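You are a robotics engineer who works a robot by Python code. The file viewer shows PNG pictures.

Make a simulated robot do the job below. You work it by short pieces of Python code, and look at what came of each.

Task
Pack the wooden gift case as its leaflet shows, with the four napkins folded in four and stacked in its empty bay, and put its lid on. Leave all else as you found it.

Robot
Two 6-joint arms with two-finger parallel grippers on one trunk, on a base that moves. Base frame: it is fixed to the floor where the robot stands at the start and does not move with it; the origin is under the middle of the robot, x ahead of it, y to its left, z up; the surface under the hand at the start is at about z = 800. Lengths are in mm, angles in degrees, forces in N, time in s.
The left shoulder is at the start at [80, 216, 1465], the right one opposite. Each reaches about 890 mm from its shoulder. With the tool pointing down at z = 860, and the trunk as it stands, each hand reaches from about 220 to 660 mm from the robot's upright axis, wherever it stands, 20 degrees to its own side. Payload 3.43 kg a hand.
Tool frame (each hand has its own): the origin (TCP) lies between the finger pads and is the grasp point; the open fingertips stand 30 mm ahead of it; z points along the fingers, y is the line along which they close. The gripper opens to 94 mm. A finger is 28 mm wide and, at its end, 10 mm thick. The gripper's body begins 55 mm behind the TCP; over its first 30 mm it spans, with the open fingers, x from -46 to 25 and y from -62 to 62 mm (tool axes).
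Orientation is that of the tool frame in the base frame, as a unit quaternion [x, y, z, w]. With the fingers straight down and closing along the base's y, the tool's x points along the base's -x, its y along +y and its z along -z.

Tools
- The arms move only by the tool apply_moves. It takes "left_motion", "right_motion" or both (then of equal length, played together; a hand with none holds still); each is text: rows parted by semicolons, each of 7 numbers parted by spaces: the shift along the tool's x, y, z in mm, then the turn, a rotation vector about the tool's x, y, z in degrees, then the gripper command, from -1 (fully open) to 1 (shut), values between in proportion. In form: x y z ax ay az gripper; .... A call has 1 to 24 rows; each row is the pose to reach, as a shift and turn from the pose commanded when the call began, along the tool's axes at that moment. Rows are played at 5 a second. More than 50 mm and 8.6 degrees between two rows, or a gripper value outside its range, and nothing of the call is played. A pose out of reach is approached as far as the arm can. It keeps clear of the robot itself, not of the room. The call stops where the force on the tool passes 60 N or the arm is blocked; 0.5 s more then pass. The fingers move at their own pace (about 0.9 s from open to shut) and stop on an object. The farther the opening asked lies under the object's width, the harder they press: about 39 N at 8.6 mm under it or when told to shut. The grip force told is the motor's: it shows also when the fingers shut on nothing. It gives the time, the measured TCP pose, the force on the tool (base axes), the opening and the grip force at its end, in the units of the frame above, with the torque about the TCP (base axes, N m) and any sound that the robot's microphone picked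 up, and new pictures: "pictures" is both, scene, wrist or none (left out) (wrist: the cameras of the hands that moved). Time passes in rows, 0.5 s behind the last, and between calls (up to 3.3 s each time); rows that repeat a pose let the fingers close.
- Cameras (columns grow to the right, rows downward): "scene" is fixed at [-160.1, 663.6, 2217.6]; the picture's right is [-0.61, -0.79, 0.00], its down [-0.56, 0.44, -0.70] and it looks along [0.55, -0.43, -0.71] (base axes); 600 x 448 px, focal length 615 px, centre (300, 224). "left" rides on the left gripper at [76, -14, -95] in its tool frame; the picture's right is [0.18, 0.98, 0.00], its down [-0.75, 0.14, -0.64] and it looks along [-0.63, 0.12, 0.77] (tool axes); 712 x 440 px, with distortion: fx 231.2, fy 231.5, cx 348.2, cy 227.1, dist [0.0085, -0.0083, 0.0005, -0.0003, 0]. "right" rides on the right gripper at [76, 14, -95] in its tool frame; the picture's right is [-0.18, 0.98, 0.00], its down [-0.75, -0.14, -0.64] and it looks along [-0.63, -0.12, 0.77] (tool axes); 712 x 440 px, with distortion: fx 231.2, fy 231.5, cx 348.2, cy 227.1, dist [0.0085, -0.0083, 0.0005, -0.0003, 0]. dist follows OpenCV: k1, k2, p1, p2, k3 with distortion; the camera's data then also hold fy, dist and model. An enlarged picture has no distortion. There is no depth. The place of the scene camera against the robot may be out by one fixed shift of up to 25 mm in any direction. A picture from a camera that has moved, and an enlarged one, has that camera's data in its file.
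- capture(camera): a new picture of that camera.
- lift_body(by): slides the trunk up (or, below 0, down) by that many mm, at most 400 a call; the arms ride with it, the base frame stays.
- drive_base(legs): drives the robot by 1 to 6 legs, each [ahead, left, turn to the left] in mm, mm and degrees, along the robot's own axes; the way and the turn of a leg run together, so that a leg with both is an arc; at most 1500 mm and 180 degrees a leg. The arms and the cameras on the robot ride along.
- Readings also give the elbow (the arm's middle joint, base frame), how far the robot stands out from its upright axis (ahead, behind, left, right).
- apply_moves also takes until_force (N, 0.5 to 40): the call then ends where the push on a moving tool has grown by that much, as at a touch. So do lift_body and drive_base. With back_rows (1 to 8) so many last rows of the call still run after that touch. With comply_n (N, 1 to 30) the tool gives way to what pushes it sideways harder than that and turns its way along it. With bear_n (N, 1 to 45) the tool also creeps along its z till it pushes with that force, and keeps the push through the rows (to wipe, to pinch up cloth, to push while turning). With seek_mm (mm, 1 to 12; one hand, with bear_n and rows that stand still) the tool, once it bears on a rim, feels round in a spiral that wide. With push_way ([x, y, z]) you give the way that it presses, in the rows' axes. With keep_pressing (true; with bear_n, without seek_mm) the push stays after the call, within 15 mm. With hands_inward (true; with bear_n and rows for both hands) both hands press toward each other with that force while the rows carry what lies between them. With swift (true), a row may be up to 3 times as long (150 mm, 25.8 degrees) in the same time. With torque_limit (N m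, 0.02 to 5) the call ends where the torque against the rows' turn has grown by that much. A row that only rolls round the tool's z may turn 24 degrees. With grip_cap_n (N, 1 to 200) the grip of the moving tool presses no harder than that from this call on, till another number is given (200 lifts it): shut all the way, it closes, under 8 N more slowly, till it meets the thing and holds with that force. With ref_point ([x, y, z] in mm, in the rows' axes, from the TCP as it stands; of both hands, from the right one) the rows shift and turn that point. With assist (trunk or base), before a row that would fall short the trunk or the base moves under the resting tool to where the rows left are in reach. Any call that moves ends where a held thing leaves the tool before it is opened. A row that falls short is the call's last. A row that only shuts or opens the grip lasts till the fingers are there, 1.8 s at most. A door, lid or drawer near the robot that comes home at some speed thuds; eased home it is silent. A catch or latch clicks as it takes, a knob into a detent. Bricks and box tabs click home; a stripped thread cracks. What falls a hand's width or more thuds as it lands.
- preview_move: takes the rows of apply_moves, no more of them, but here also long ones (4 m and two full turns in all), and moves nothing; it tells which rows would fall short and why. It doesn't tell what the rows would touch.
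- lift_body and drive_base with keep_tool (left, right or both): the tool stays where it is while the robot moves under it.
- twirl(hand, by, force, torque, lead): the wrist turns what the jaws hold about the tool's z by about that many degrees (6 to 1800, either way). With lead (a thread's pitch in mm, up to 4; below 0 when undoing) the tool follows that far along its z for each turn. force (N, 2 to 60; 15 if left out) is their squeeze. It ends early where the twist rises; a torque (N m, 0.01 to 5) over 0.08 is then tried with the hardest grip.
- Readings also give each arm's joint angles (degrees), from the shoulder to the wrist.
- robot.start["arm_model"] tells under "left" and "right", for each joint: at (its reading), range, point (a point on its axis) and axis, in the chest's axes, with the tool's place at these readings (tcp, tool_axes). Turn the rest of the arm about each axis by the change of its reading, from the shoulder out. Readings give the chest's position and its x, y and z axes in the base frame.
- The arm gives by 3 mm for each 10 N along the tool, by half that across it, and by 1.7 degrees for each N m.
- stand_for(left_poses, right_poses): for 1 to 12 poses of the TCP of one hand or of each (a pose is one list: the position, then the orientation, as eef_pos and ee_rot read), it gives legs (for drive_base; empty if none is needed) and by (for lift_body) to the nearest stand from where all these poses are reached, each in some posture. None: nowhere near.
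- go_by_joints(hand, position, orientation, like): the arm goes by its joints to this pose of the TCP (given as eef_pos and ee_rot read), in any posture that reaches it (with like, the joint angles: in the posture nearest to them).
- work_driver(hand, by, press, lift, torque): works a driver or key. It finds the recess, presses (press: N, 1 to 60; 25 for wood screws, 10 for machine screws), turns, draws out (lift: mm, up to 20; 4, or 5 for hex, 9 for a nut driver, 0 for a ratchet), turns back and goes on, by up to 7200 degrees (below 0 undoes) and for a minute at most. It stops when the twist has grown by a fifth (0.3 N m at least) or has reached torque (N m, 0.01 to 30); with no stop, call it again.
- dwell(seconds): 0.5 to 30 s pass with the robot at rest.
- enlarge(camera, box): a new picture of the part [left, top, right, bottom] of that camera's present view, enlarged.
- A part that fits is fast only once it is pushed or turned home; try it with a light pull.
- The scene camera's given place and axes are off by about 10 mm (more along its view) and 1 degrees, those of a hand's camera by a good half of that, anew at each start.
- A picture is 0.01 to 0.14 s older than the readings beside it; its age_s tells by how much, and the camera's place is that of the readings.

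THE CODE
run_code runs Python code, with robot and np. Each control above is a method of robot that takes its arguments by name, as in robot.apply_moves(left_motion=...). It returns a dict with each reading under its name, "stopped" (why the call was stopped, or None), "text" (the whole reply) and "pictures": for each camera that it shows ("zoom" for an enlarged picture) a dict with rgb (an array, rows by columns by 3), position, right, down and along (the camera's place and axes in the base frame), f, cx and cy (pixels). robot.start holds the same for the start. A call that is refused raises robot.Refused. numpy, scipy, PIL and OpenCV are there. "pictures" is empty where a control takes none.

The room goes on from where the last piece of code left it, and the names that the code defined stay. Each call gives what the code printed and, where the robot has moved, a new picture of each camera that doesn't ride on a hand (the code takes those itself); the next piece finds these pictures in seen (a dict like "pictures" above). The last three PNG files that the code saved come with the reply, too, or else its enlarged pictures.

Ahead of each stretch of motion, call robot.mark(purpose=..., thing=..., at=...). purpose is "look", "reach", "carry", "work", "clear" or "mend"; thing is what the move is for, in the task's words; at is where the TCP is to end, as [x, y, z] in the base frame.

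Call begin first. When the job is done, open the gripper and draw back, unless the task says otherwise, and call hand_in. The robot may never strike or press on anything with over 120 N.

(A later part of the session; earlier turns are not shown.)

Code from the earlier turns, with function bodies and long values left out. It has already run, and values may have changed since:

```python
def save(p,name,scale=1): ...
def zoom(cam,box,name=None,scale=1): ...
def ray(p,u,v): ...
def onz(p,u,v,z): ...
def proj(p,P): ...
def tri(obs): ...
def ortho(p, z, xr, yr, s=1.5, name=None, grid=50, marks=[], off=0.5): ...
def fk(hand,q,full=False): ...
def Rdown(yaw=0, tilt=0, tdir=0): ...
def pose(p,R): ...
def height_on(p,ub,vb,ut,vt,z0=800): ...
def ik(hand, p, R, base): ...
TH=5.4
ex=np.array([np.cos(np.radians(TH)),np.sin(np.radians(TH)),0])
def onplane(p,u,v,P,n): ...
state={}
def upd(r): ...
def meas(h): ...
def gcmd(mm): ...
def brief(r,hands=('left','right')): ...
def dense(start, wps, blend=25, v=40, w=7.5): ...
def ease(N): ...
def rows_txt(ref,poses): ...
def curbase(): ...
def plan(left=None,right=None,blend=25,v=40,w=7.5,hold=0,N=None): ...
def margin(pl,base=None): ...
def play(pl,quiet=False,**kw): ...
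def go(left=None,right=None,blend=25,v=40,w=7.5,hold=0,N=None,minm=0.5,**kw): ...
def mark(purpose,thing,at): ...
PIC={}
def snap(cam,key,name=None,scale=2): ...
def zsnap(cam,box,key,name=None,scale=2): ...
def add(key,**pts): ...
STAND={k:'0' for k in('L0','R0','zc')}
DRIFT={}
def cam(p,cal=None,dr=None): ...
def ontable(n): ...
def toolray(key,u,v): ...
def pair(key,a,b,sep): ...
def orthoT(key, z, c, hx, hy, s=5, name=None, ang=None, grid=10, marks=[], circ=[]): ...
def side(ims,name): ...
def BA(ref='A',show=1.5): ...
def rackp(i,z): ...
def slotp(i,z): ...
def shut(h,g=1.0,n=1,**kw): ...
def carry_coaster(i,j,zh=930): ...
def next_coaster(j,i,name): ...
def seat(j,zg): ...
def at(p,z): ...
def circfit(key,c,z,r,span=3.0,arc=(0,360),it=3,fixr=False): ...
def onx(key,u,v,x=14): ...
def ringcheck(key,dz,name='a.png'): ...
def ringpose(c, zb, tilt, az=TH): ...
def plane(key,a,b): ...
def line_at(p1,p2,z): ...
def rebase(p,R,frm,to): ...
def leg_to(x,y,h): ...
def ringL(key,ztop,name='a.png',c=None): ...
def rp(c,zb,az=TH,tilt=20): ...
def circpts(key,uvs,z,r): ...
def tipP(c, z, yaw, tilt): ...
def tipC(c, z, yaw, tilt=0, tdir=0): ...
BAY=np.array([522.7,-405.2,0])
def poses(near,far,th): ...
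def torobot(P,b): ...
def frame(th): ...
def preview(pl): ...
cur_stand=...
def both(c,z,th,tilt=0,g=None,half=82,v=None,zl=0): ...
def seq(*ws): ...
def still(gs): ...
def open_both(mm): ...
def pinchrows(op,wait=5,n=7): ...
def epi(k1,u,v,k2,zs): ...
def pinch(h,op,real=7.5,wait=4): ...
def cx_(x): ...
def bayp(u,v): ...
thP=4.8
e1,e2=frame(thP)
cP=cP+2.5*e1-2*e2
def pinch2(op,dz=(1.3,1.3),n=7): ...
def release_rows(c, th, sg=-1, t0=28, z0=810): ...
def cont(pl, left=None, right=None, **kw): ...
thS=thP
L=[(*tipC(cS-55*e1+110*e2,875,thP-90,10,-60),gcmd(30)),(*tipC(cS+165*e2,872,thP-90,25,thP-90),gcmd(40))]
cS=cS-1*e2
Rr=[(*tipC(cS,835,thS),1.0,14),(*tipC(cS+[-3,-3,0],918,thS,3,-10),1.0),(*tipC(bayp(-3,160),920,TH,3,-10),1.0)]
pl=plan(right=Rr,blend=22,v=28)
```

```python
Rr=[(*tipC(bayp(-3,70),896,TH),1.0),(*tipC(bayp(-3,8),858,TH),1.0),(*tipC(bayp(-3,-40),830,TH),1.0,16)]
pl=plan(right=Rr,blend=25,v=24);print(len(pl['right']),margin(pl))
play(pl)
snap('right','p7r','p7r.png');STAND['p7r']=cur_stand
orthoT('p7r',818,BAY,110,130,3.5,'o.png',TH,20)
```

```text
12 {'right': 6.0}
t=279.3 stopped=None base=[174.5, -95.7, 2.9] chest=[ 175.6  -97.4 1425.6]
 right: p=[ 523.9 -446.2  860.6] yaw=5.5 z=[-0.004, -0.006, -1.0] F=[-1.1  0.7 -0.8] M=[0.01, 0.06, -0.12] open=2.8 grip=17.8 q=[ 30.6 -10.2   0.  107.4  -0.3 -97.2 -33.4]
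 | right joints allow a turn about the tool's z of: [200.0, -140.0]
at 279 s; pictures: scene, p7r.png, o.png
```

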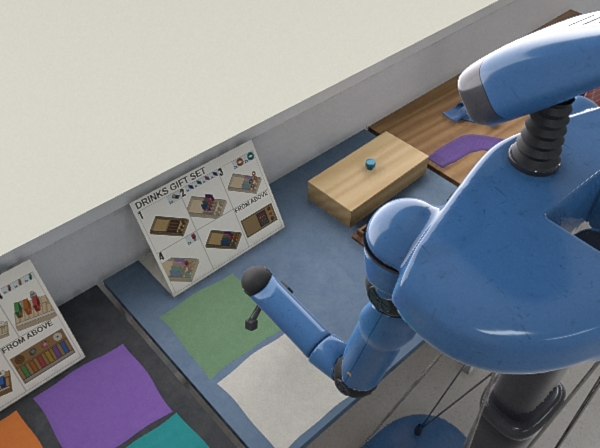

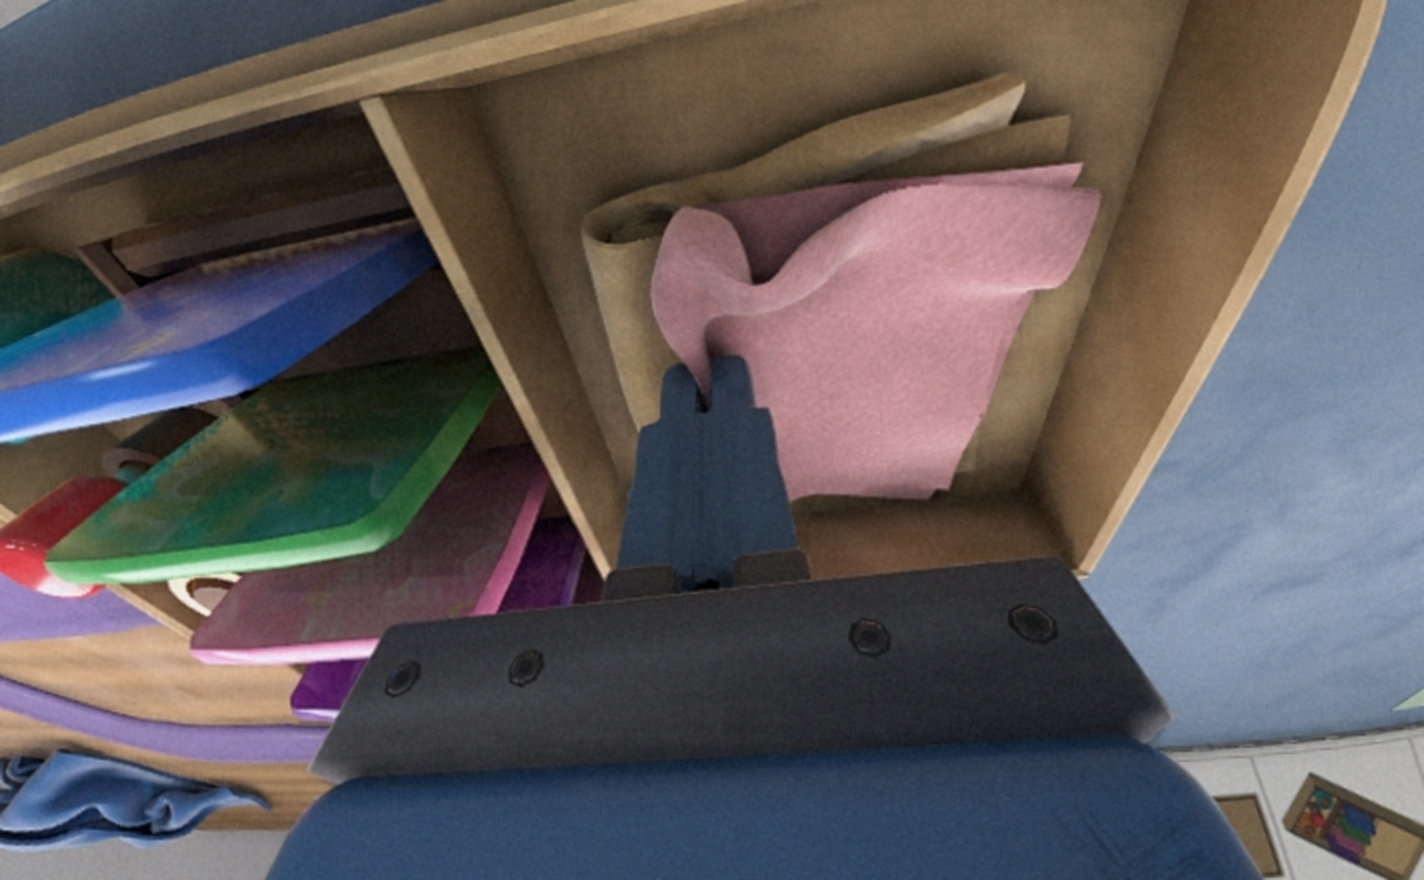

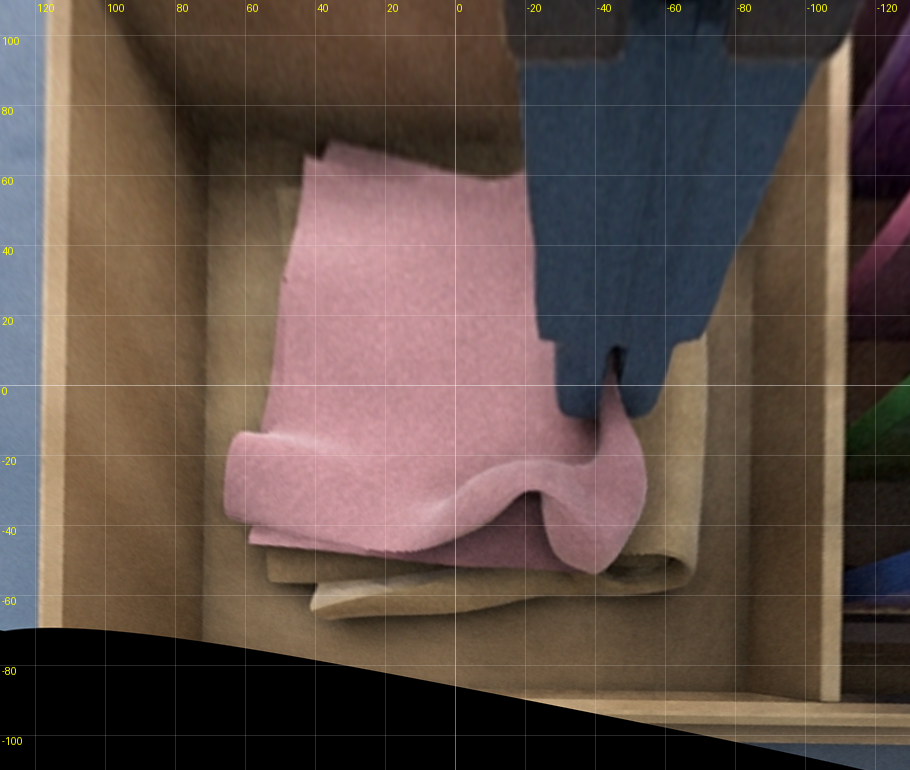

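```python
def bay_release(u,v,z):
    st=[(v-2,z-4,16),(v-4,z-4,16),(v-10,z-1,16),(-57,z+8,16),(-58,max(z+24,856),16),(-48,max(z+48,880),22),(-25,900,32),(0,905,42)]
    return {'right':[(*tipC(bayp(u,a),b,TH),gcmd(o)) for a,b,o in st]}
mark('clear','pink napkin',tipC(bayp(-3,0),905,TH)[0])
pl=bay_release(-5,-40,829);print(margin(pl));play(pl)
snap('right','p8r','p8r.png');STAND['p8r']=cur_stand
zsnap('right',[230,40,460,250],'p8rz','a.png',2);STAND['p8rz']=cur_stand
orthoT('p8r',820,BAY,110,130,3.5,'o.png',TH,20)
print(state['stands out'])
```

```text
{'right': 4.6}
t=281.4 stopped=None base=[174.5, -95.7, 2.9] chest=[ 175.3  -97.1 1425.6]
 right: p=[ 517.2 -404.5  935.1] yaw=5.2 z=[0.008, -0.004, -1.0] F=[-0.2 -0.2 -0.9] M=[0.04, -0.13, -0.23] open=41.6 grip=0.1 q=[  23.7  -12.6    0.   123.1    0.  -110.   -26. ]
 | right joints allow a turn about the tool's z of: [190.0, -140.0]
[510.0, 380.0, 330.0, 370.0]
at 281 s; pictures: scene, p8r.png, a.png, o.png
```

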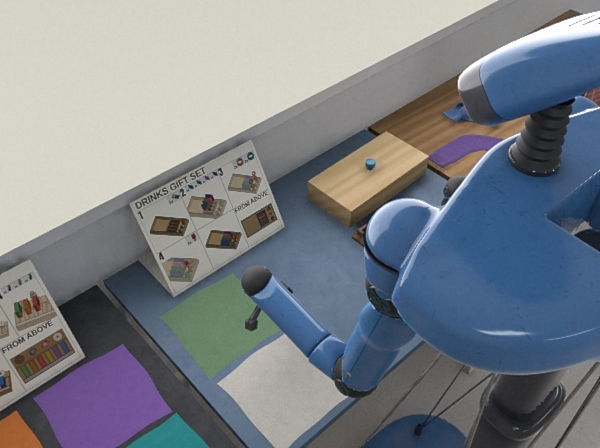

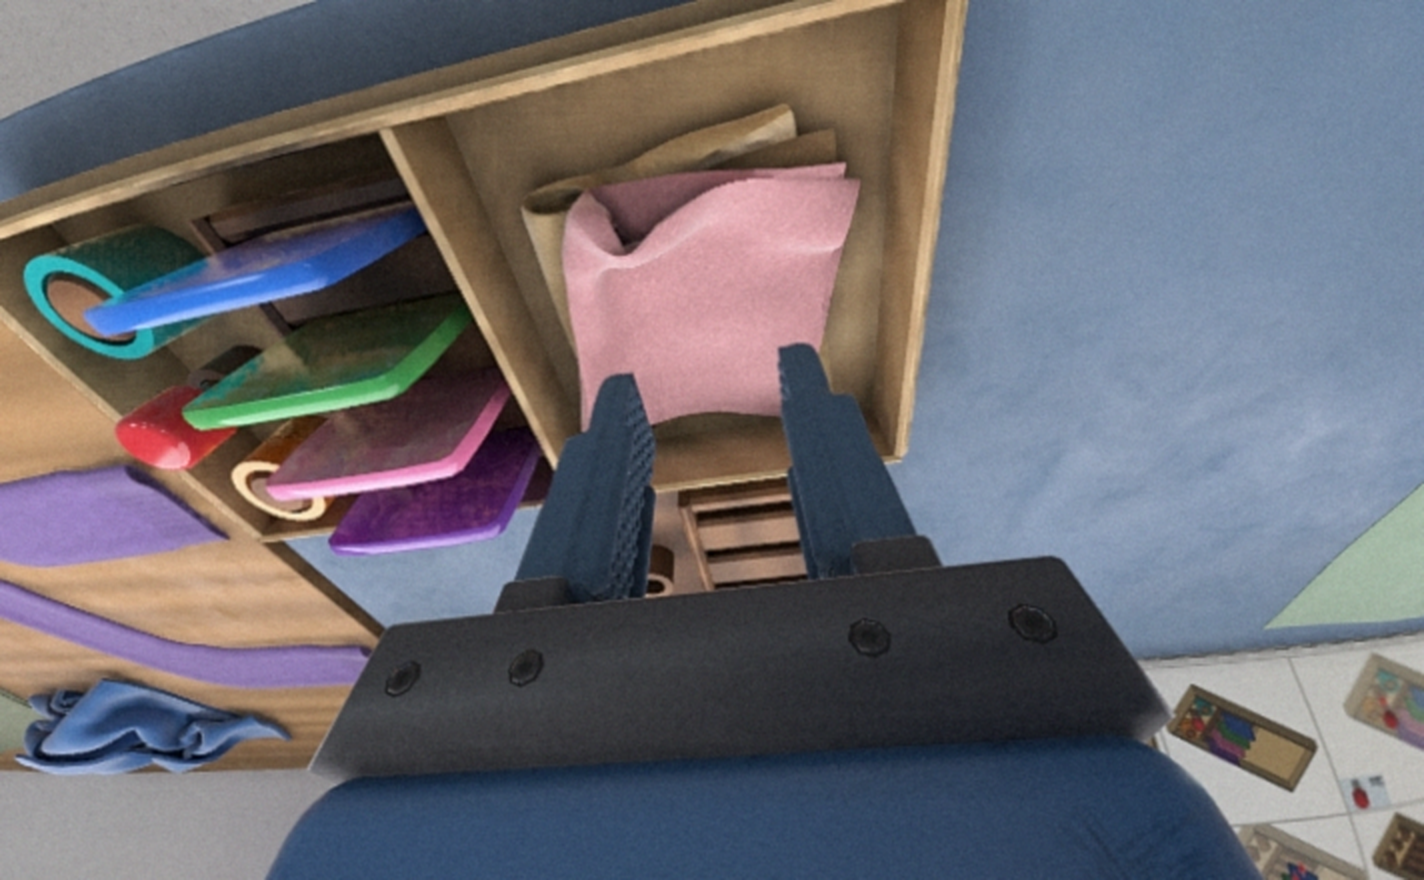

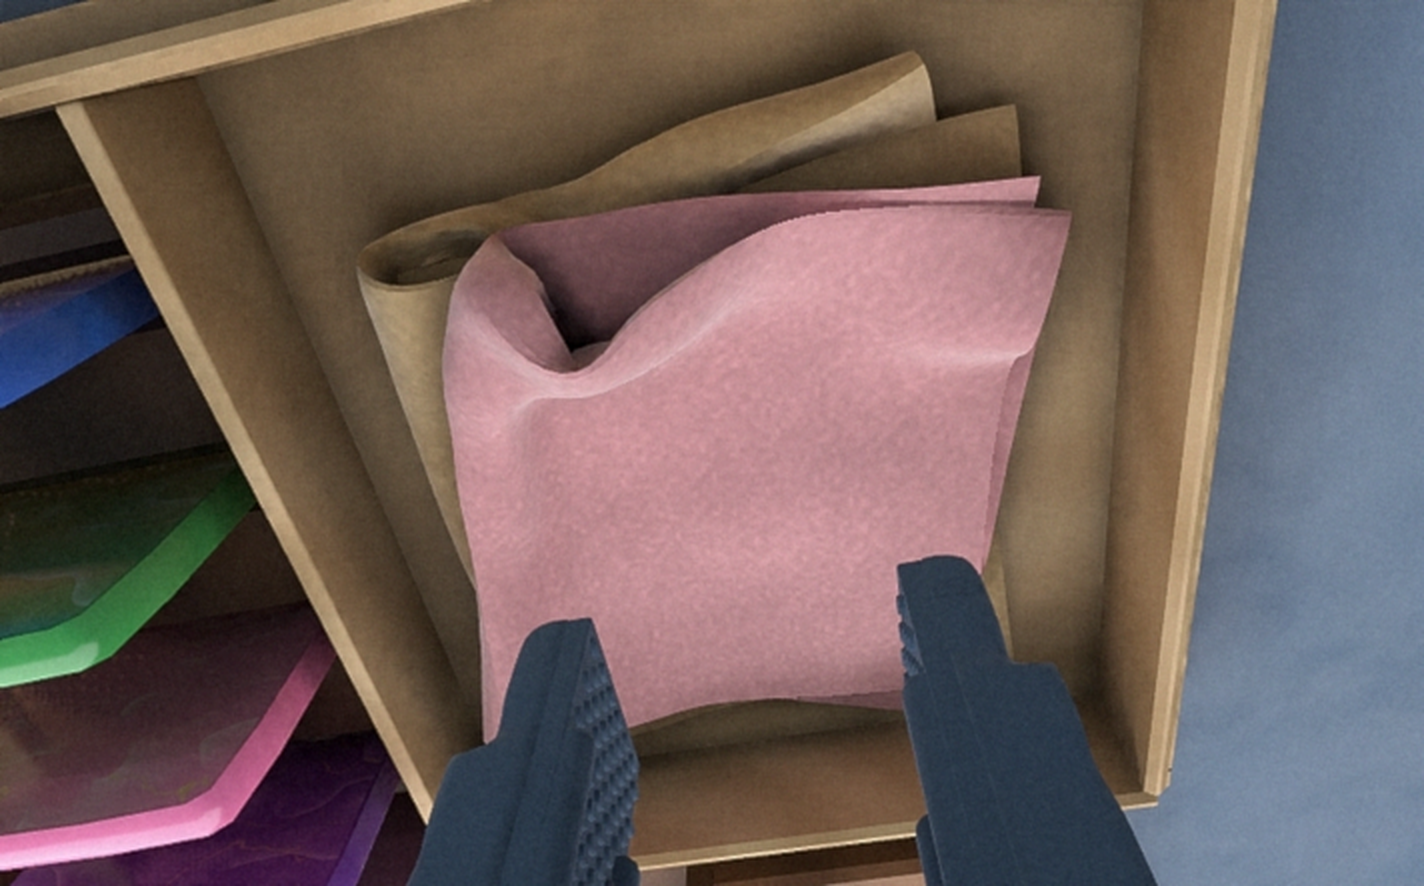

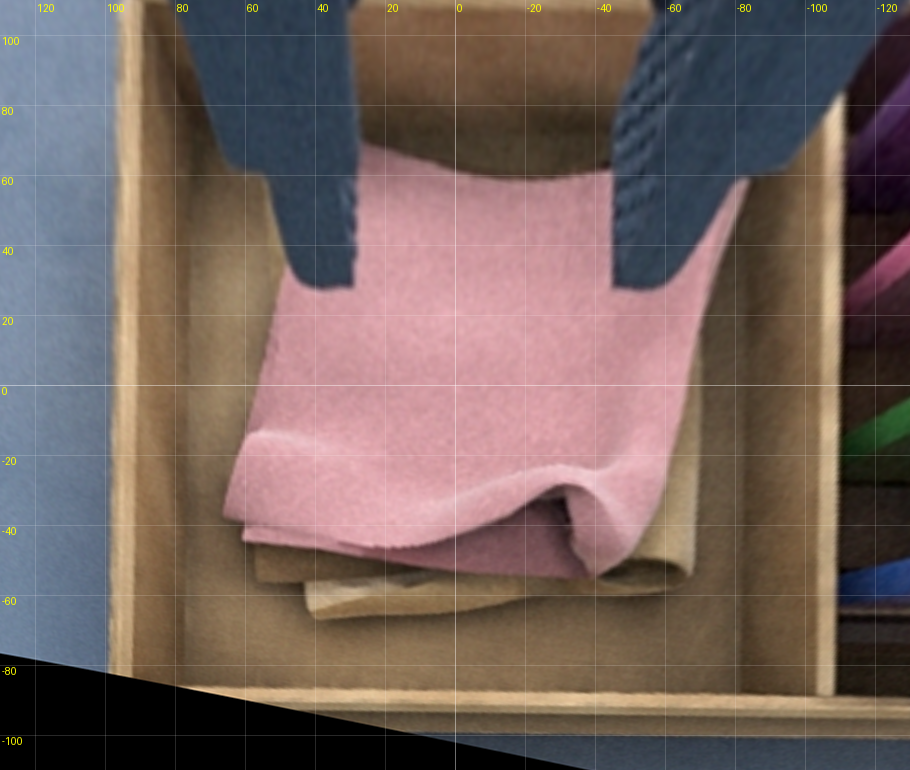

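```python
cW=np.array([487,177,0.]);thW=4.8;cG=np.array([752,200,0.]);thG=2.8
def legclear(bx,by,h):
    a=np.radians(h);d=np.array([385-bx,286-by]);u=d@[np.cos(a),np.sin(a)];v=d@[-np.sin(a),np.cos(a)]
    return np.hypot(max(u-245,0),max(abs(v)-310,0))-24
def edgeclear(bx,by): return (np.array([366-bx,-30-by,0.])@ex)
def need(cL,thL):
    L={}
    for nm,c,th in(('W',cW,thW),('G',cG,thG)):
        for z in(800,926):
            for h,w in both(c,z,th,0 if z==800 else 8).items(): L[f'{nm}{z}{h[0]}']=(h,w[0],w[1])
    L['bay']=('right',*tipC(bayp(0,-57),845,TH));L['bay2']=('right',*tipC(bayp(0,0),905,TH,3,-40))
    return L
NL=need(None,None)
import time;t0=time.time();res=[]
for bx in(100,130,160,190):
  for by in(-60,-20,20,60,100):
    for hd in(-10,0,10,20,30):
        if legclear(bx,by,hd)<10 or edgeclear(bx,by)<170: continue
        for cz in(1340,1380,1420):
            m={}
            for k in('G800r','G800l','bay','W800r','W800l','W926r','W926l','G926r','G926l','bay2'):
                h,p,R=NL[k];m[k]=ik(h,p,R,(bx,by,hd,cz))[1]
                if m[k]<-8: break
            res.append((min(m.values()),bx,by,hd,cz,min(m,key=m.get)))
res.sort(reverse=True);print(time.time()-t0)
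for x in res[:15]: print(np.round(x[0],1),x[1:])
```

```text
0.04342079162597656
1.1 (190, -20, 20, 1420, 'G800l')
-0.7 (190, -60, 20, 1420, 'G800l')
-1.6 (130, 20, 10, 1380, 'W926r')
-1.7 (130, 100, 10, 1380, 'W926r')
-1.9 (130, 60, 10, 1380, 'W926r')
-2.5 (160, 60, 20, 1380, 'W926r')
-2.5 (160, -60, 20, 1380, 'W926r')
-3.2 (130, 60, 10, 1420, 'G800l')
-3.2 (160, -20, 20, 1380, 'W926r')
-3.2 (160, 20, 20, 1380, 'W926r')
-3.5 (190, -60, 20, 1380, 'W926r')
-3.5 (190, 20, 30, 1380, 'W926r')
-3.6 (130, 100, 10, 1420, 'G800l')
-4.0 (190, -20, 20, 1380, 'W926r')
-4.5 (190, -20, 30, 1380, 'W926r')
at 281 s; pictures: none, as the robot has not moved
```

```python
ims=[]
for z in(100,250):
    ims.append(orthoT('c5l',z,[175,-96],420,480,0.8,None,2.9,100))
    ims.append(orthoT('c5r',z,[175,-96],420,480,0.8,None,2.9,100))
side(ims[:2],'a.png');side(ims[2:],'b.png')
print([k for k in PIC][:60])
```

```text
['R1', 'L1', 'R1a', 'L1a', 'R1b', 'S1', 'S1a', 'S1n', 'R2', 'R2a', 'L2', 'R2b', 'R2c', 'L0', 'R0', 'S0', 'zc', 'zr', 'zbay', 'zrack', 'zcase', 'zt1', 'zt2', 'L2f', 'R2f', 'R3a', 'R4', 'R4a', 'R5a', 'R6a', 'R7a', 'R8a', 'R9a', 'R10a', 'R10', 'R11a', 'R11b', 'R11', 'R12a', 'R13a', 'R14a', 'R15a', 'R16a', 'R17a', 'R18a', 'R19a', 'S2g', 'L3', 'L3a', 'L4a', 'L4', 'L5a', 'L6a', 'L7', 'L8', 'L8a', 'L9a', 'L10a', 'L11', 'L11a']
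at 281 s; pictures: a.png, b.png
```

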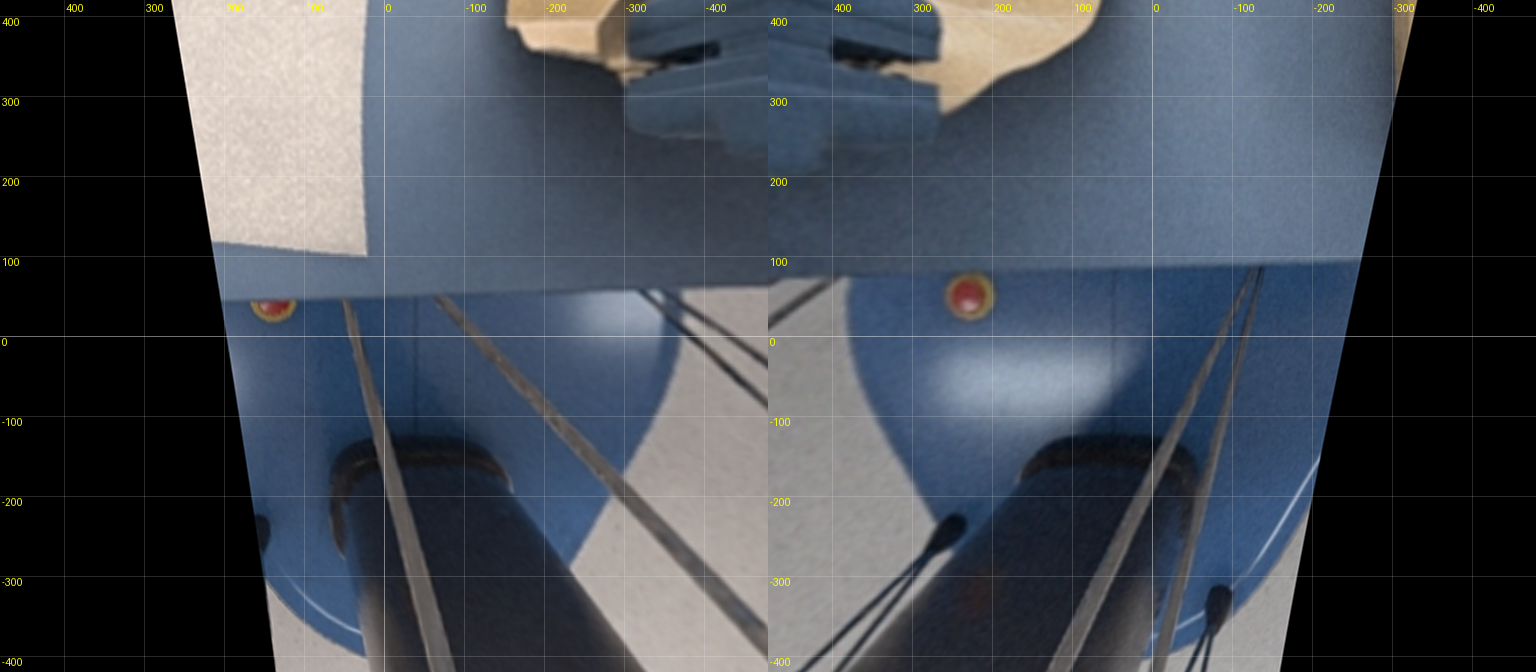

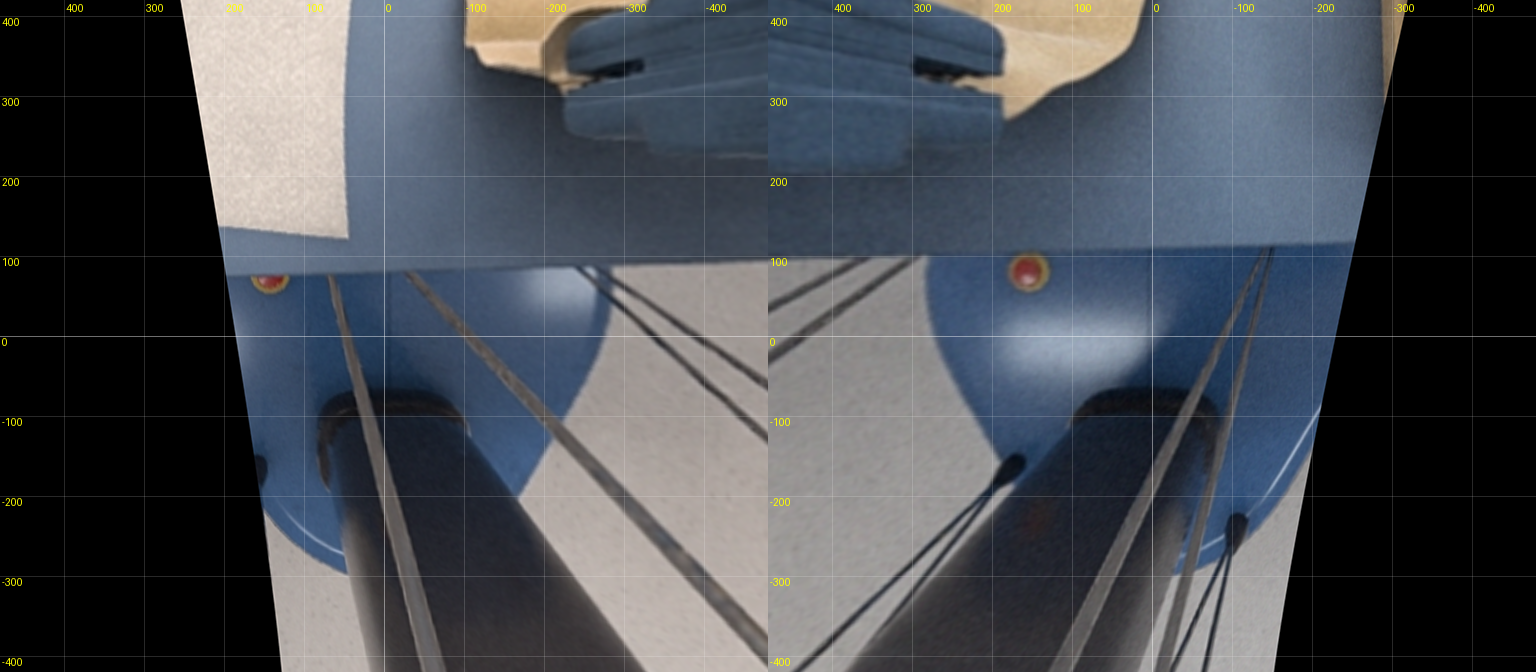

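```python
def legclear(bx,by,h,leg=(385,286)):
    a=np.radians(h);d=np.array([leg[0]-bx,leg[1]-by]);u=d@[np.cos(a),np.sin(a)];v=d@[-np.sin(a),np.cos(a)]
    return np.hypot(max(u-75,0),max(abs(v)-135,0))-172-24
def mg(L,b): return min(ik(h,p,R,b)[1] for h,p,R in L)
def bl(c,z,th,t): return [(h,w[0],w[1]) for h,w in both(c,z,th,t).items()]
bayL=[('right',*tipC(bayp(0,-57),845,TH)),('right',*tipC(bayp(0,0),905,TH,6,-40)),('right',*tipC(bayp(0,160),920,TH,8,-20))]
WL=bl(cW,800,thW,0)+bl(cW,926,thW,14)
GL=bl(cG,800,thG,0)+bl(cG-[20,0,0],926,thG,8)
res=[]
for bx in range(110,215,10):
  for by in range(-80,121,20):
    for hd in range(0,41,5):
        lc=legclear(bx,by,hd);ec=edgeclear(bx,by)
        if lc<20 or ec<172: continue
        T=np.array([[mg(L,(bx,by,hd,cz)) for L in(WL,GL,bayL)] for cz in range(1340,1441,10)])
        one=T.min(1);i=one.argmax()
        w=np.minimum(T[:,0],T[:,2]);g=np.minimum(T[:,1],T[:,2])
        res.append((round(one[i],1),1340+10*i,round(min(w.max(),g.max()),1),1340+10*w.argmax(),1340+10*g.argmax(),bx,by,hd,round(lc),round(ec)))
res.sort(reverse=True)
for x in res[:14]: print([float(y) for y in x])
```

```text
[6.4, 1420.0, 6.4, 1440.0, 1420.0, 190.0, -20.0, 15.0, 26.0, 174.0]
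[5.7, 1410.0, 5.7, 1440.0, 1400.0, 180.0, -20.0, 15.0, 33.0, 184.0]
[5.0, 1410.0, 5.0, 1440.0, 1410.0, 190.0, -40.0, 15.0, 40.0, 176.0]
[4.4, 1400.0, 5.4, 1440.0, 1400.0, 170.0, 0.0, 15.0, 28.0, 192.0]
[4.3, 1400.0, 4.8, 1440.0, 1400.0, 170.0, -20.0, 15.0, 40.0, 194.0]
[4.0, 1400.0, 4.6, 1440.0, 1400.0, 180.0, -40.0, 15.0, 47.0, 186.0]
[3.8, 1390.0, 3.8, 1440.0, 1390.0, 140.0, 40.0, 10.0, 23.0, 218.0]
[3.6, 1410.0, 4.1, 1440.0, 1400.0, 190.0, 0.0, 20.0, 21.0, 172.0]
[3.4, 1390.0, 3.4, 1440.0, 1390.0, 150.0, 20.0, 10.0, 24.0, 210.0]
[3.3, 1400.0, 3.7, 1440.0, 1390.0, 170.0, 0.0, 10.0, 20.0, 192.0]
[3.3, 1400.0, 3.3, 1440.0, 1400.0, 190.0, -60.0, 15.0, 56.0, 178.0]
[3.1, 1390.0, 3.7, 1440.0, 1390.0, 160.0, 20.0, 15.0, 25.0, 200.0]
[3.0, 1400.0, 3.4, 1440.0, 1400.0, 190.0, -20.0, 20.0, 34.0, 174.0]
[2.9, 1400.0, 3.1, 1440.0, 1400.0, 190.0, -40.0, 20.0, 47.0, 176.0]
at 281 s; pictures: none, as the robot has not moved
```

```python
for b in[(186,-25,15,1425.6),(186,-22,16,1425.6),(186,-22,14,1425.6),(186,-22,15,1412)]:
    print(b,[round(mg(L,b),1) for L in(WL,GL,bayL)],round(legclear(*b[:3])),round(edgeclear(*b[:2])))
print(curbase(),leg_to(186,-24,15))
```

```text
(186, -25, 15, 1425.6) [np.float64(8.3), np.float64(3.7), np.float64(9.1)] 32 179
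(186, -22, 16, 1425.6) [np.float64(8.2), np.float64(3.2), np.float64(8.9)] 32 178
(186, -22, 14, 1425.6) [np.float64(8.4), np.float64(3.1), np.float64(9.5)] 29 178
(186, -22, 15, 1412) [np.float64(5.9), np.float64(6.8), np.float64(7.0)] 30 178
(175.3, -97.1, 2.9, 1425.6) [21.982898478145117, 70.6766085096956, 12.1]
at 281 s; pictures: none, as the robot has not moved
```

```python
print(DRIFT)
mark('reach','white napkin',both(cW,838,thW)['right'][0])
r=upd(robot.drive_base(legs=[leg_to(186,-24,15)]));brief(r,['left','right']);cur_stand='N3'
for c,k in(('left','w0l'),('right','w0r')):
    snap(c,k,k+'.png');STAND[k]=cur_stand
```

```text
{'0': array([-2.2,  0.7,  0.1])}
t=283.1 stopped=None base=[187.1, -27.7, 15.2] chest=[ 186.2  -22.6 1425.6]
 left: p=[592.1 239.6 898.9] yaw=-72.9 z=[0.125, -0.406, -0.905] F=[-1.1  2.8  6.5] M=[-0.48, -0.45, -0.04] open=38.9 grip=0.1 q=[  3.    3.4   0.   96.7  25.4 -99.5 -86.5]
 right: p=[ 585.4 -251.7  935.3] yaw=17.2 z=[0.008, 0.001, -1.0] F=[-0.1  0.5  0.1] M=[-0.14, 0.27, -0.25] open=41.6 grip=0.0 q=[  23.8  -12.5    0.   123.     0.1 -110.   -26.1]
at 283 s; pictures: scene, w0l.png, w0r.png
```

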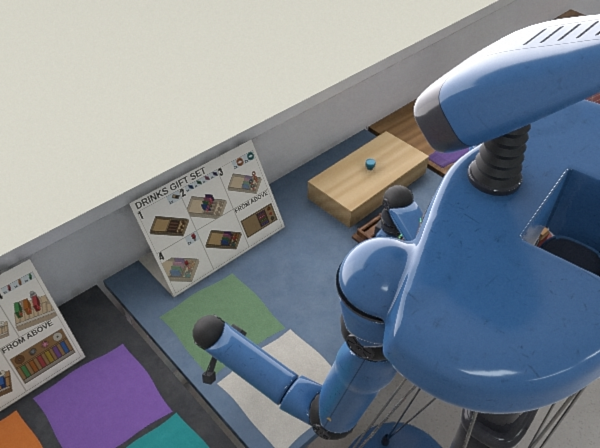

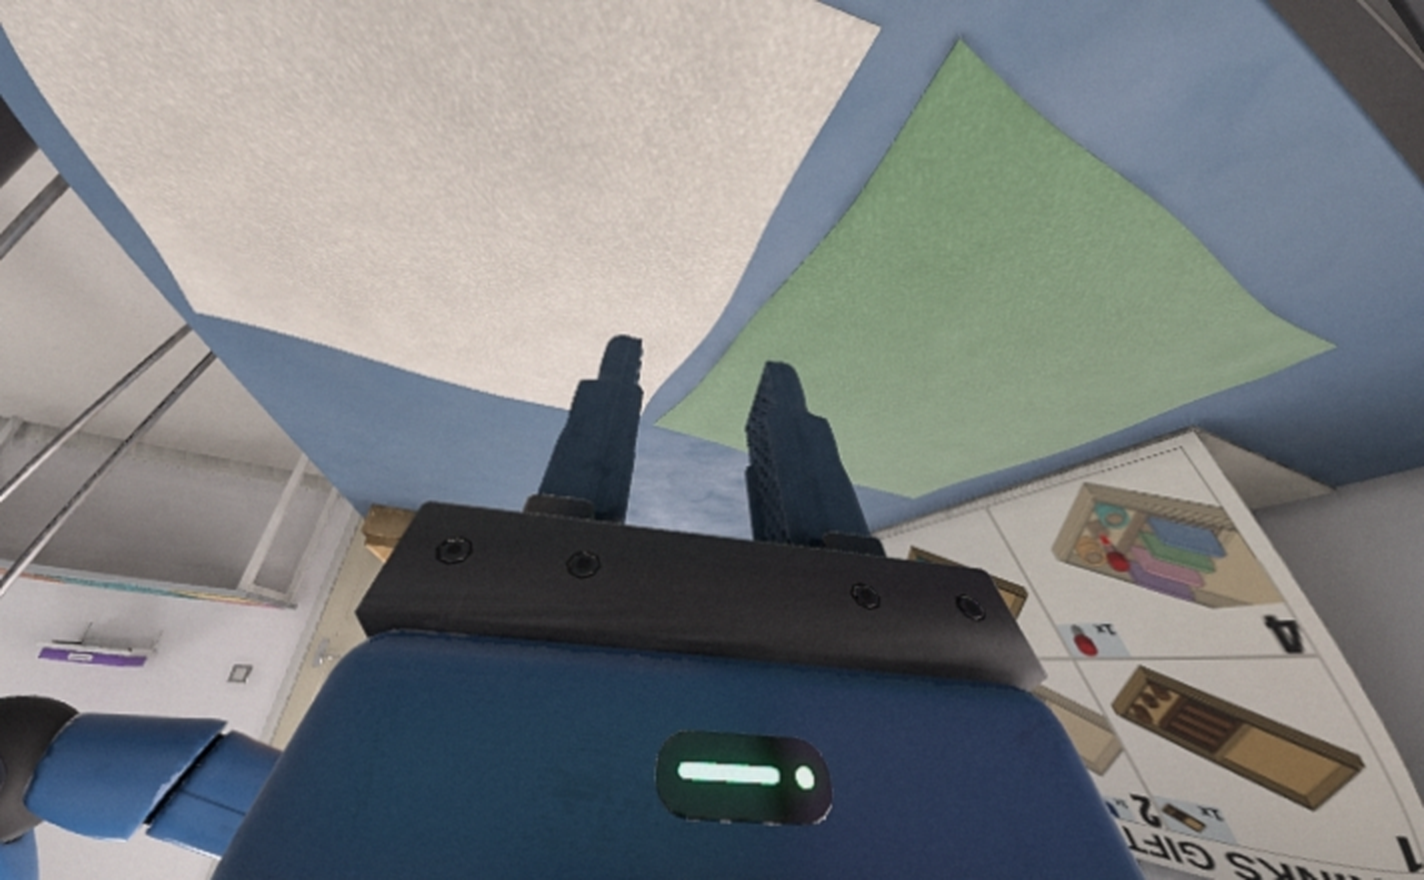

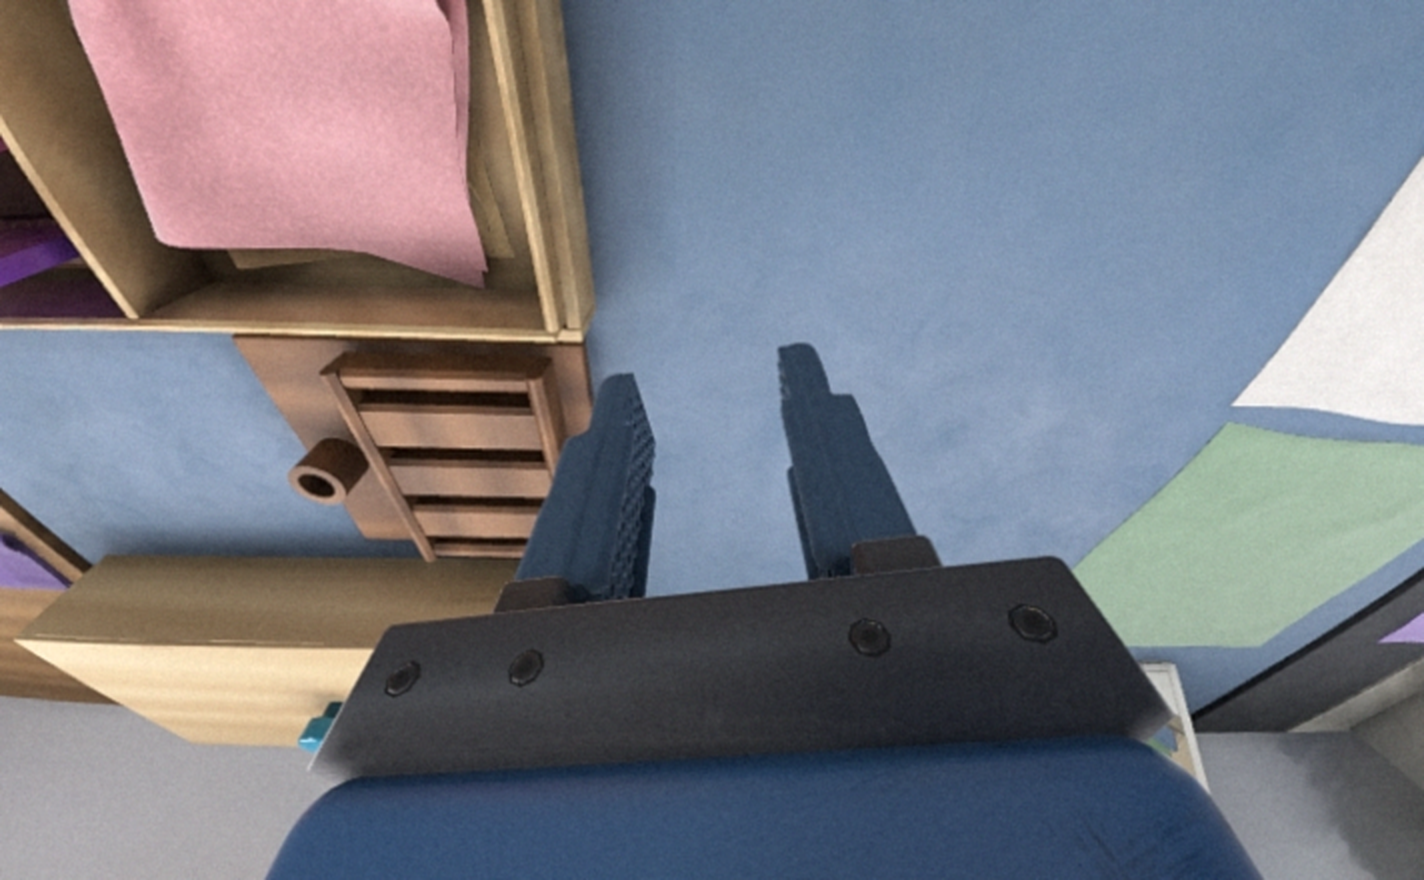

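```python
c=cam('w0l')
for n,(u,v) in dict(Wfl=(881,28),Wnr=(195,313),Gnl=(961,38),Gfl=(1337,346),Gfr=(914,498),Gnr=(654,425)).items(): print(n,onz(c,u/2,v/2,800.5).round(1))
c=cam('w0r')
for n,(u,v,z) in dict(Wfr=(1231,406,800.5),Gnr=(1228,423,800.5),rimfl=(546,331,848),div=(137,317,848)).items(): print(n,onz(c,u/2,v/2,z).round(1))
b1=both(cW,865,thW,0,gcmd(42));b2=both(cW,838,thW,0,gcmd(42))
W=seq(b1,b2)
pl=plan(**W,blend=25,v=42,w=8);print(len(pl['right']),margin(pl),preview(pl))
```

```text
Wfl [603.  308.7 800.5]
Wnr [370.4  40.  800.5]
Gnl [622.9 317.3 800.5]
Gfl [872.3 325.8 800.5]
Gfr [884.2  78.6 800.5]
Gnr [634.5  68.6 800.5]
Wfr [624.8  59.3 800.5]
Gnr [636.2  67.7 800.5]
rimfl [ 598.2 -319.   848. ]
div [ 610.2 -487.1  848. ]
preview: every row is in reach
12 {'left': 11.5, 'right': 5.5} True
at 283 s; pictures: scene
```

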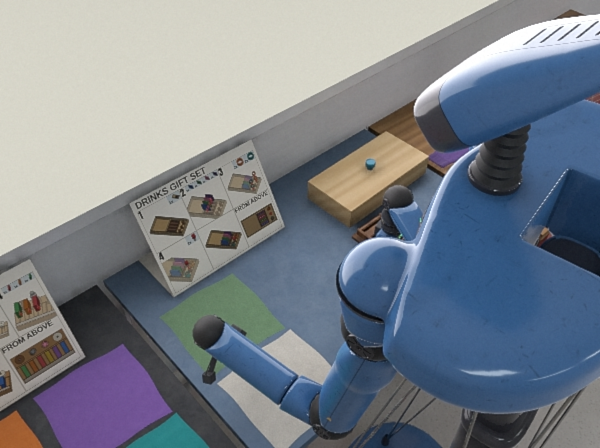

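```python
cW=np.array([488,174.5,0.]);cG=np.array([753.5,197.5,0.])
W=seq(both(cW,865,thW,0,gcmd(42)),both(cW,838,thW,0,gcmd(42)))
pl=plan(**W,blend=25,v=42,w=8)
mark('reach','white napkin',W['right'][-1][0]);play(pl)
for c,k in(('left','w1l'),('right','w1r')):
    snap(c,k);STAND[k]=cur_stand
side([orthoT('w1l',801,cW,150,150,2.4,None,thW,25),orthoT('w1r',801,cW,150,150,2.4,None,thW,25)],'o.png')
```

```text
t=286.1 stopped=None base=[187.1, -28.2, 15.2] chest=[ 186.3  -24.4 1425.6]
 left: p=[481.1 254.6 868.8] yaw=-85.2 z=[0.001, 0.001, -1.0] F=[-2.3  4.1  5.6] M=[-0.95, -0.75, -0.11] open=41.9 grip=0.1 q=[ -4.6 -12.5   0.  110.9  -0.1 -98.3 -95.6]
 right: p=[494.3  90.9 867.9] yaw=94.9 z=[0.0, -0.003, -1.0] F=[-0.1  0.4 -1.5] M=[0.05, 0.06, -0.01] open=41.6 grip=0.0 q=[-45.   -1.    0.   99.5   0.  -98.6 -34.9]
 | left joints allow a turn about the tool's z of: [70.0, -260.0] | right joints allow a turn about the tool's z of: [200.0, -130.0]
at 286 s; pictures: scene, o.png
```

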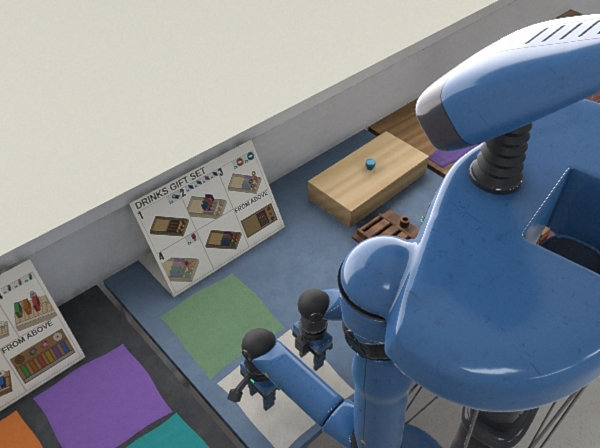

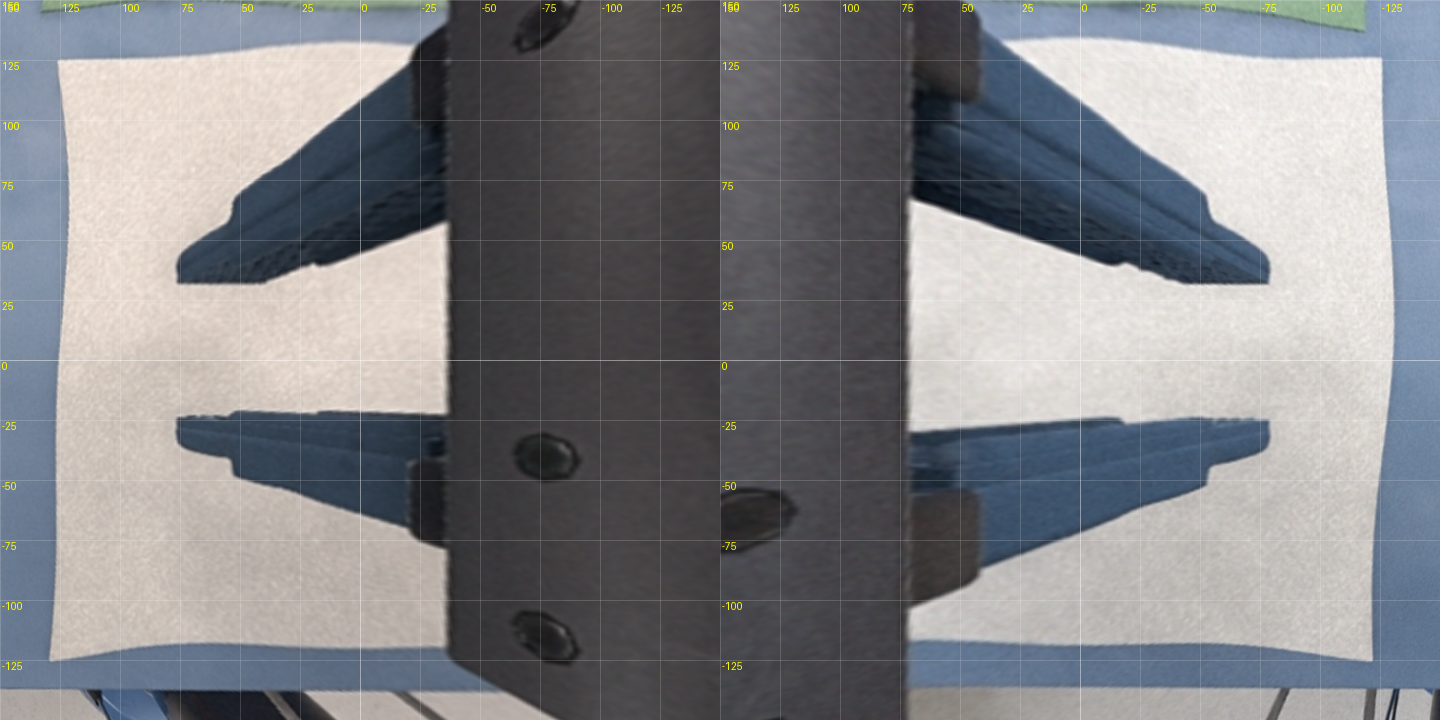

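```python
e1,e2=frame(thW);cW=cW+2.5*e1+1.5*e2
f0={h:state[h+'_force'][2] for h in('left','right')}
W=seq(both(cW,808,thW,0,gcmd(42)),both(cW,798.8,thW,0,gcmd(42),v=5))
mark('work','white napkin',W['right'][-1][0])
r=go(**W,blend=2,v=20,hold=1)
df={h:state[h+'_force'][2]-f0[h] for h in f0};print(df)
dz=[float(np.clip((6.5-df[h])*0.35,0.3,1.8)) for h in('left','right')]
pinch2(42,dz)
for c,k in(('left','w2l'),('right','w2r')):
    snap(c,k);STAND[k]=cur_stand
side([orthoT('w2l',801,cW,150,150,2.4,None,thW,25),orthoT('w2r',801,cW,150,150,2.4,None,thW,25)],'o.png')
```

```text
t=287.4 stopped=None base=[187.1, -28.2, 15.2] chest=[ 185.4  -25.  1425.8]
 left: p=[483.6 257.9 831. ] yaw=-85.2 z=[-0.0, 0.003, -1.0] F=[-3.4  4.7 11.9] M=[-1.02, -0.65, -0.04] open=41.9 grip=0.1 q=[ -4.  -11.7   0.  103.3  -0.1 -91.7 -96.2]
 right: p=[497.8  95.3 831.1] yaw=94.8 z=[0.003, 0.0, -1.0] F=[-0.6 -0.6  5.4] M=[-0.03, -0.12, 0.3] open=41.6 grip=0.1 q=[-44.9   0.1   0.   91.6   0.  -91.7 -35. ]
 | left joints allow a turn about the tool's z of: [70.0, -260.0] | right joints allow a turn about the tool's z of: [200.0, -130.0]
{'left': 6.300000000000001, 'right': 6.9}
t=294.9 stopped=None base=[187.1, -28.2, 15.2] chest=[ 185.2  -25.  1425.6]
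 left: p=[483.9 258.  831. ] yaw=-85.2 z=[-0.001, -0.004, -1.0] F=[-2.9  1.7 14.4] M=[-0.89, -0.63, 0.01] open=1.8 grip=17.8 q=[ -3.8 -11.5   0.  103.2   0.2 -91.9 -96.4]
 right: p=[497.4  95.3 831.1] yaw=94.7 z=[0.003, 0.006, -1.0] F=[-0.5  1.1  5.9] M=[0.16, 0.11, 0.16] open=1.8 grip=22.9 q=[-44.8  -0.1   0.   91.9   0.1 -91.4 -34.9]
 | left joints allow a turn about the tool's z of: [70.0, -260.0] | right joints allow a turn about the tool's z of: [200.0, -130.0]
at 295 s; pictures: scene, o.png
```

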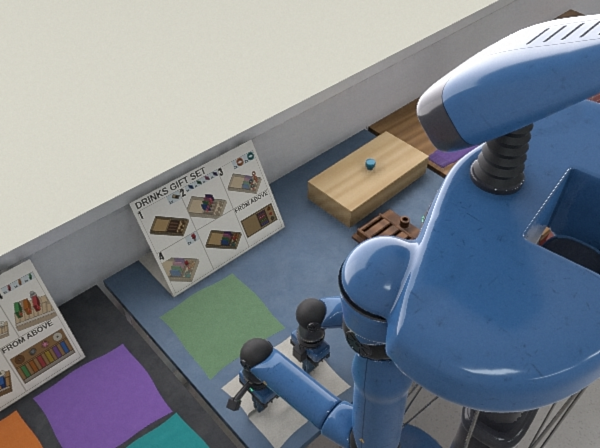

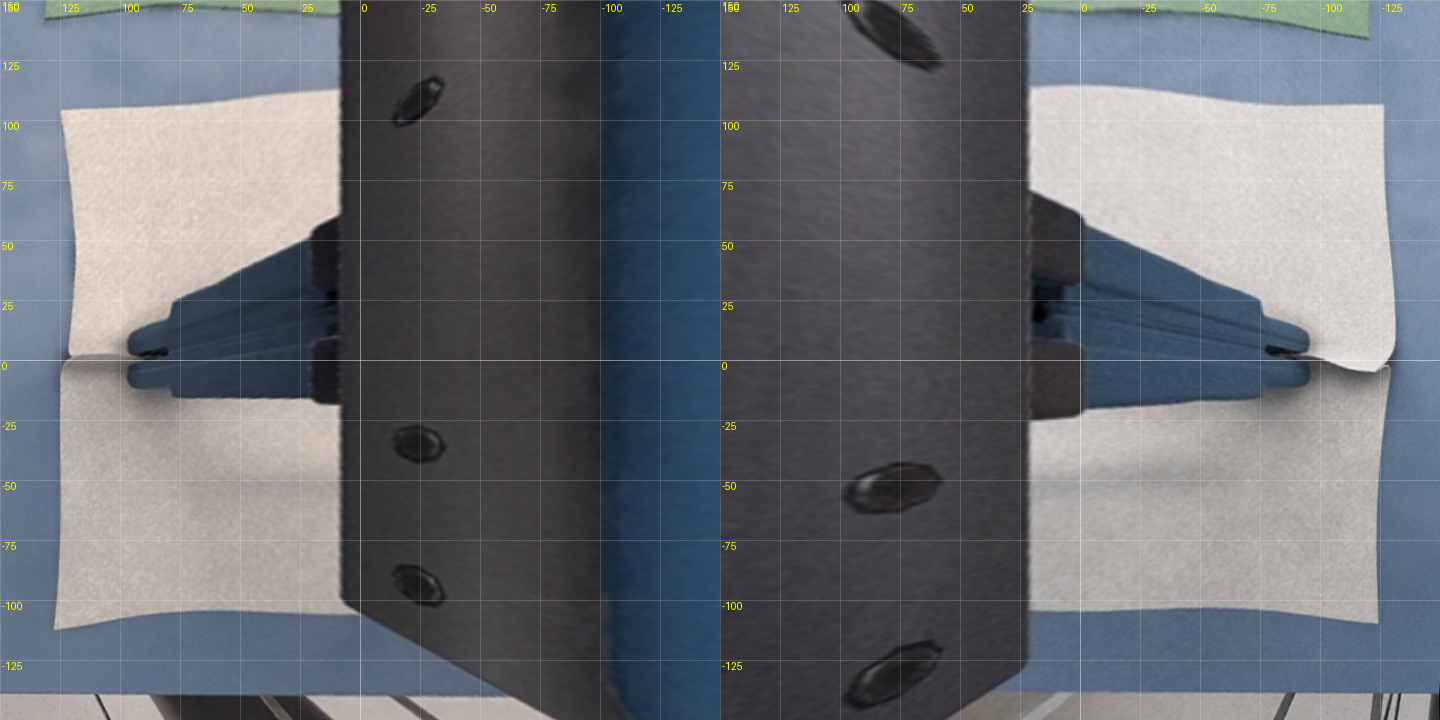

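```python
def layaway(cE,th,t_end=-10):
    e1,e2=frame(th)
    return [both(cE-172*e1,926,th,11,1),both(cE-120*e1,904,th,5,1),both(cE-57*e1,860,th,-3,1),both(cE,813,th,t_end,1,v=18)]
cE=np.array([672,-72,0.]);thE=7
W=seq(both(cW,872,thW,3,1),both(cW+[3,-15,0],930,thW,12,1),*layaway(cE,thE))
pl=plan(**W,blend=22,v=28);print(len(pl['right']),margin(pl))
print([[round(ik(h,*w[:2],curbase())[1],1) for w in W[h]] for h in W])
for i in range(0,len(pl['left']),24): print(preview({h:pl[h][i:i+24] for h in pl}))
```

```text
25 {'left': 8.9, 'right': 7.1}
[[np.float64(13.7), np.float64(13.7), np.float64(8.5), np.float64(9.5), np.float64(14.8), np.float64(9.9)], [np.float64(12.1), np.float64(6.8), np.float64(7.7), np.float64(11.3), np.float64(9.4), np.float64(13.5)]]
preview: every row is in reach
True
preview: every row is in reach
True
at 295 s; pictures: scene
```

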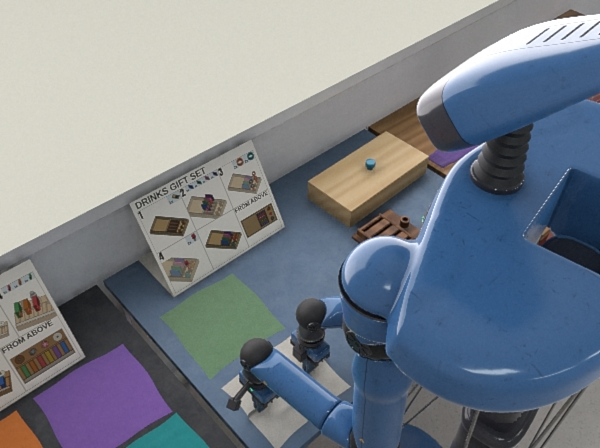

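```python
pl=plan(**W,blend=22,v=30);print(len(pl['right']))
mark('work','white napkin',W['right'][-1][0]);play(pl)
for c,k in(('left','w3l'),('right','w3r')):
    snap(c,k,k+'.png');STAND[k]=cur_stand
e1,e2=frame(thE);c_=cE-45*e1
side([orthoT('w3l',802,c_,100,150,2.4,None,thE,25),orthoT('w3r',802,c_,100,150,2.4,None,thE,25)],'o.png')
```

```text
23
t=300.0 stopped=None base=[187.1, -28.2, 15.2] chest=[ 186.5  -24.5 1425.6]
 left: p=[667.1  10.  837.3] yaw=-83.2 z=[-0.174, -0.019, -0.985] F=[-2.1  2.5  6.2] M=[-1.21, -0.65, 0.15] open=1.8 grip=17.9 q=[-36.1  32.6   0.   45.6   4.6 -87.1 -62.6]
 right: p=[ 687.5 -153.2  839.6] yaw=96.8 z=[-0.175, -0.026, -0.984] F=[-1.1  1.6 -0.8] M=[0.06, -0.05, 0.18] open=1.8 grip=22.5 q=[   5.9    8.6    0.    82.4    0.1 -101.2  -87.7]
 | left joints allow a turn about the tool's z of: [110.0, -230.0] | right joints allow a turn about the tool's z of: [260.0, -80.0]
at 300 s; pictures: scene, w3l.png, w3r.png, o.png
```

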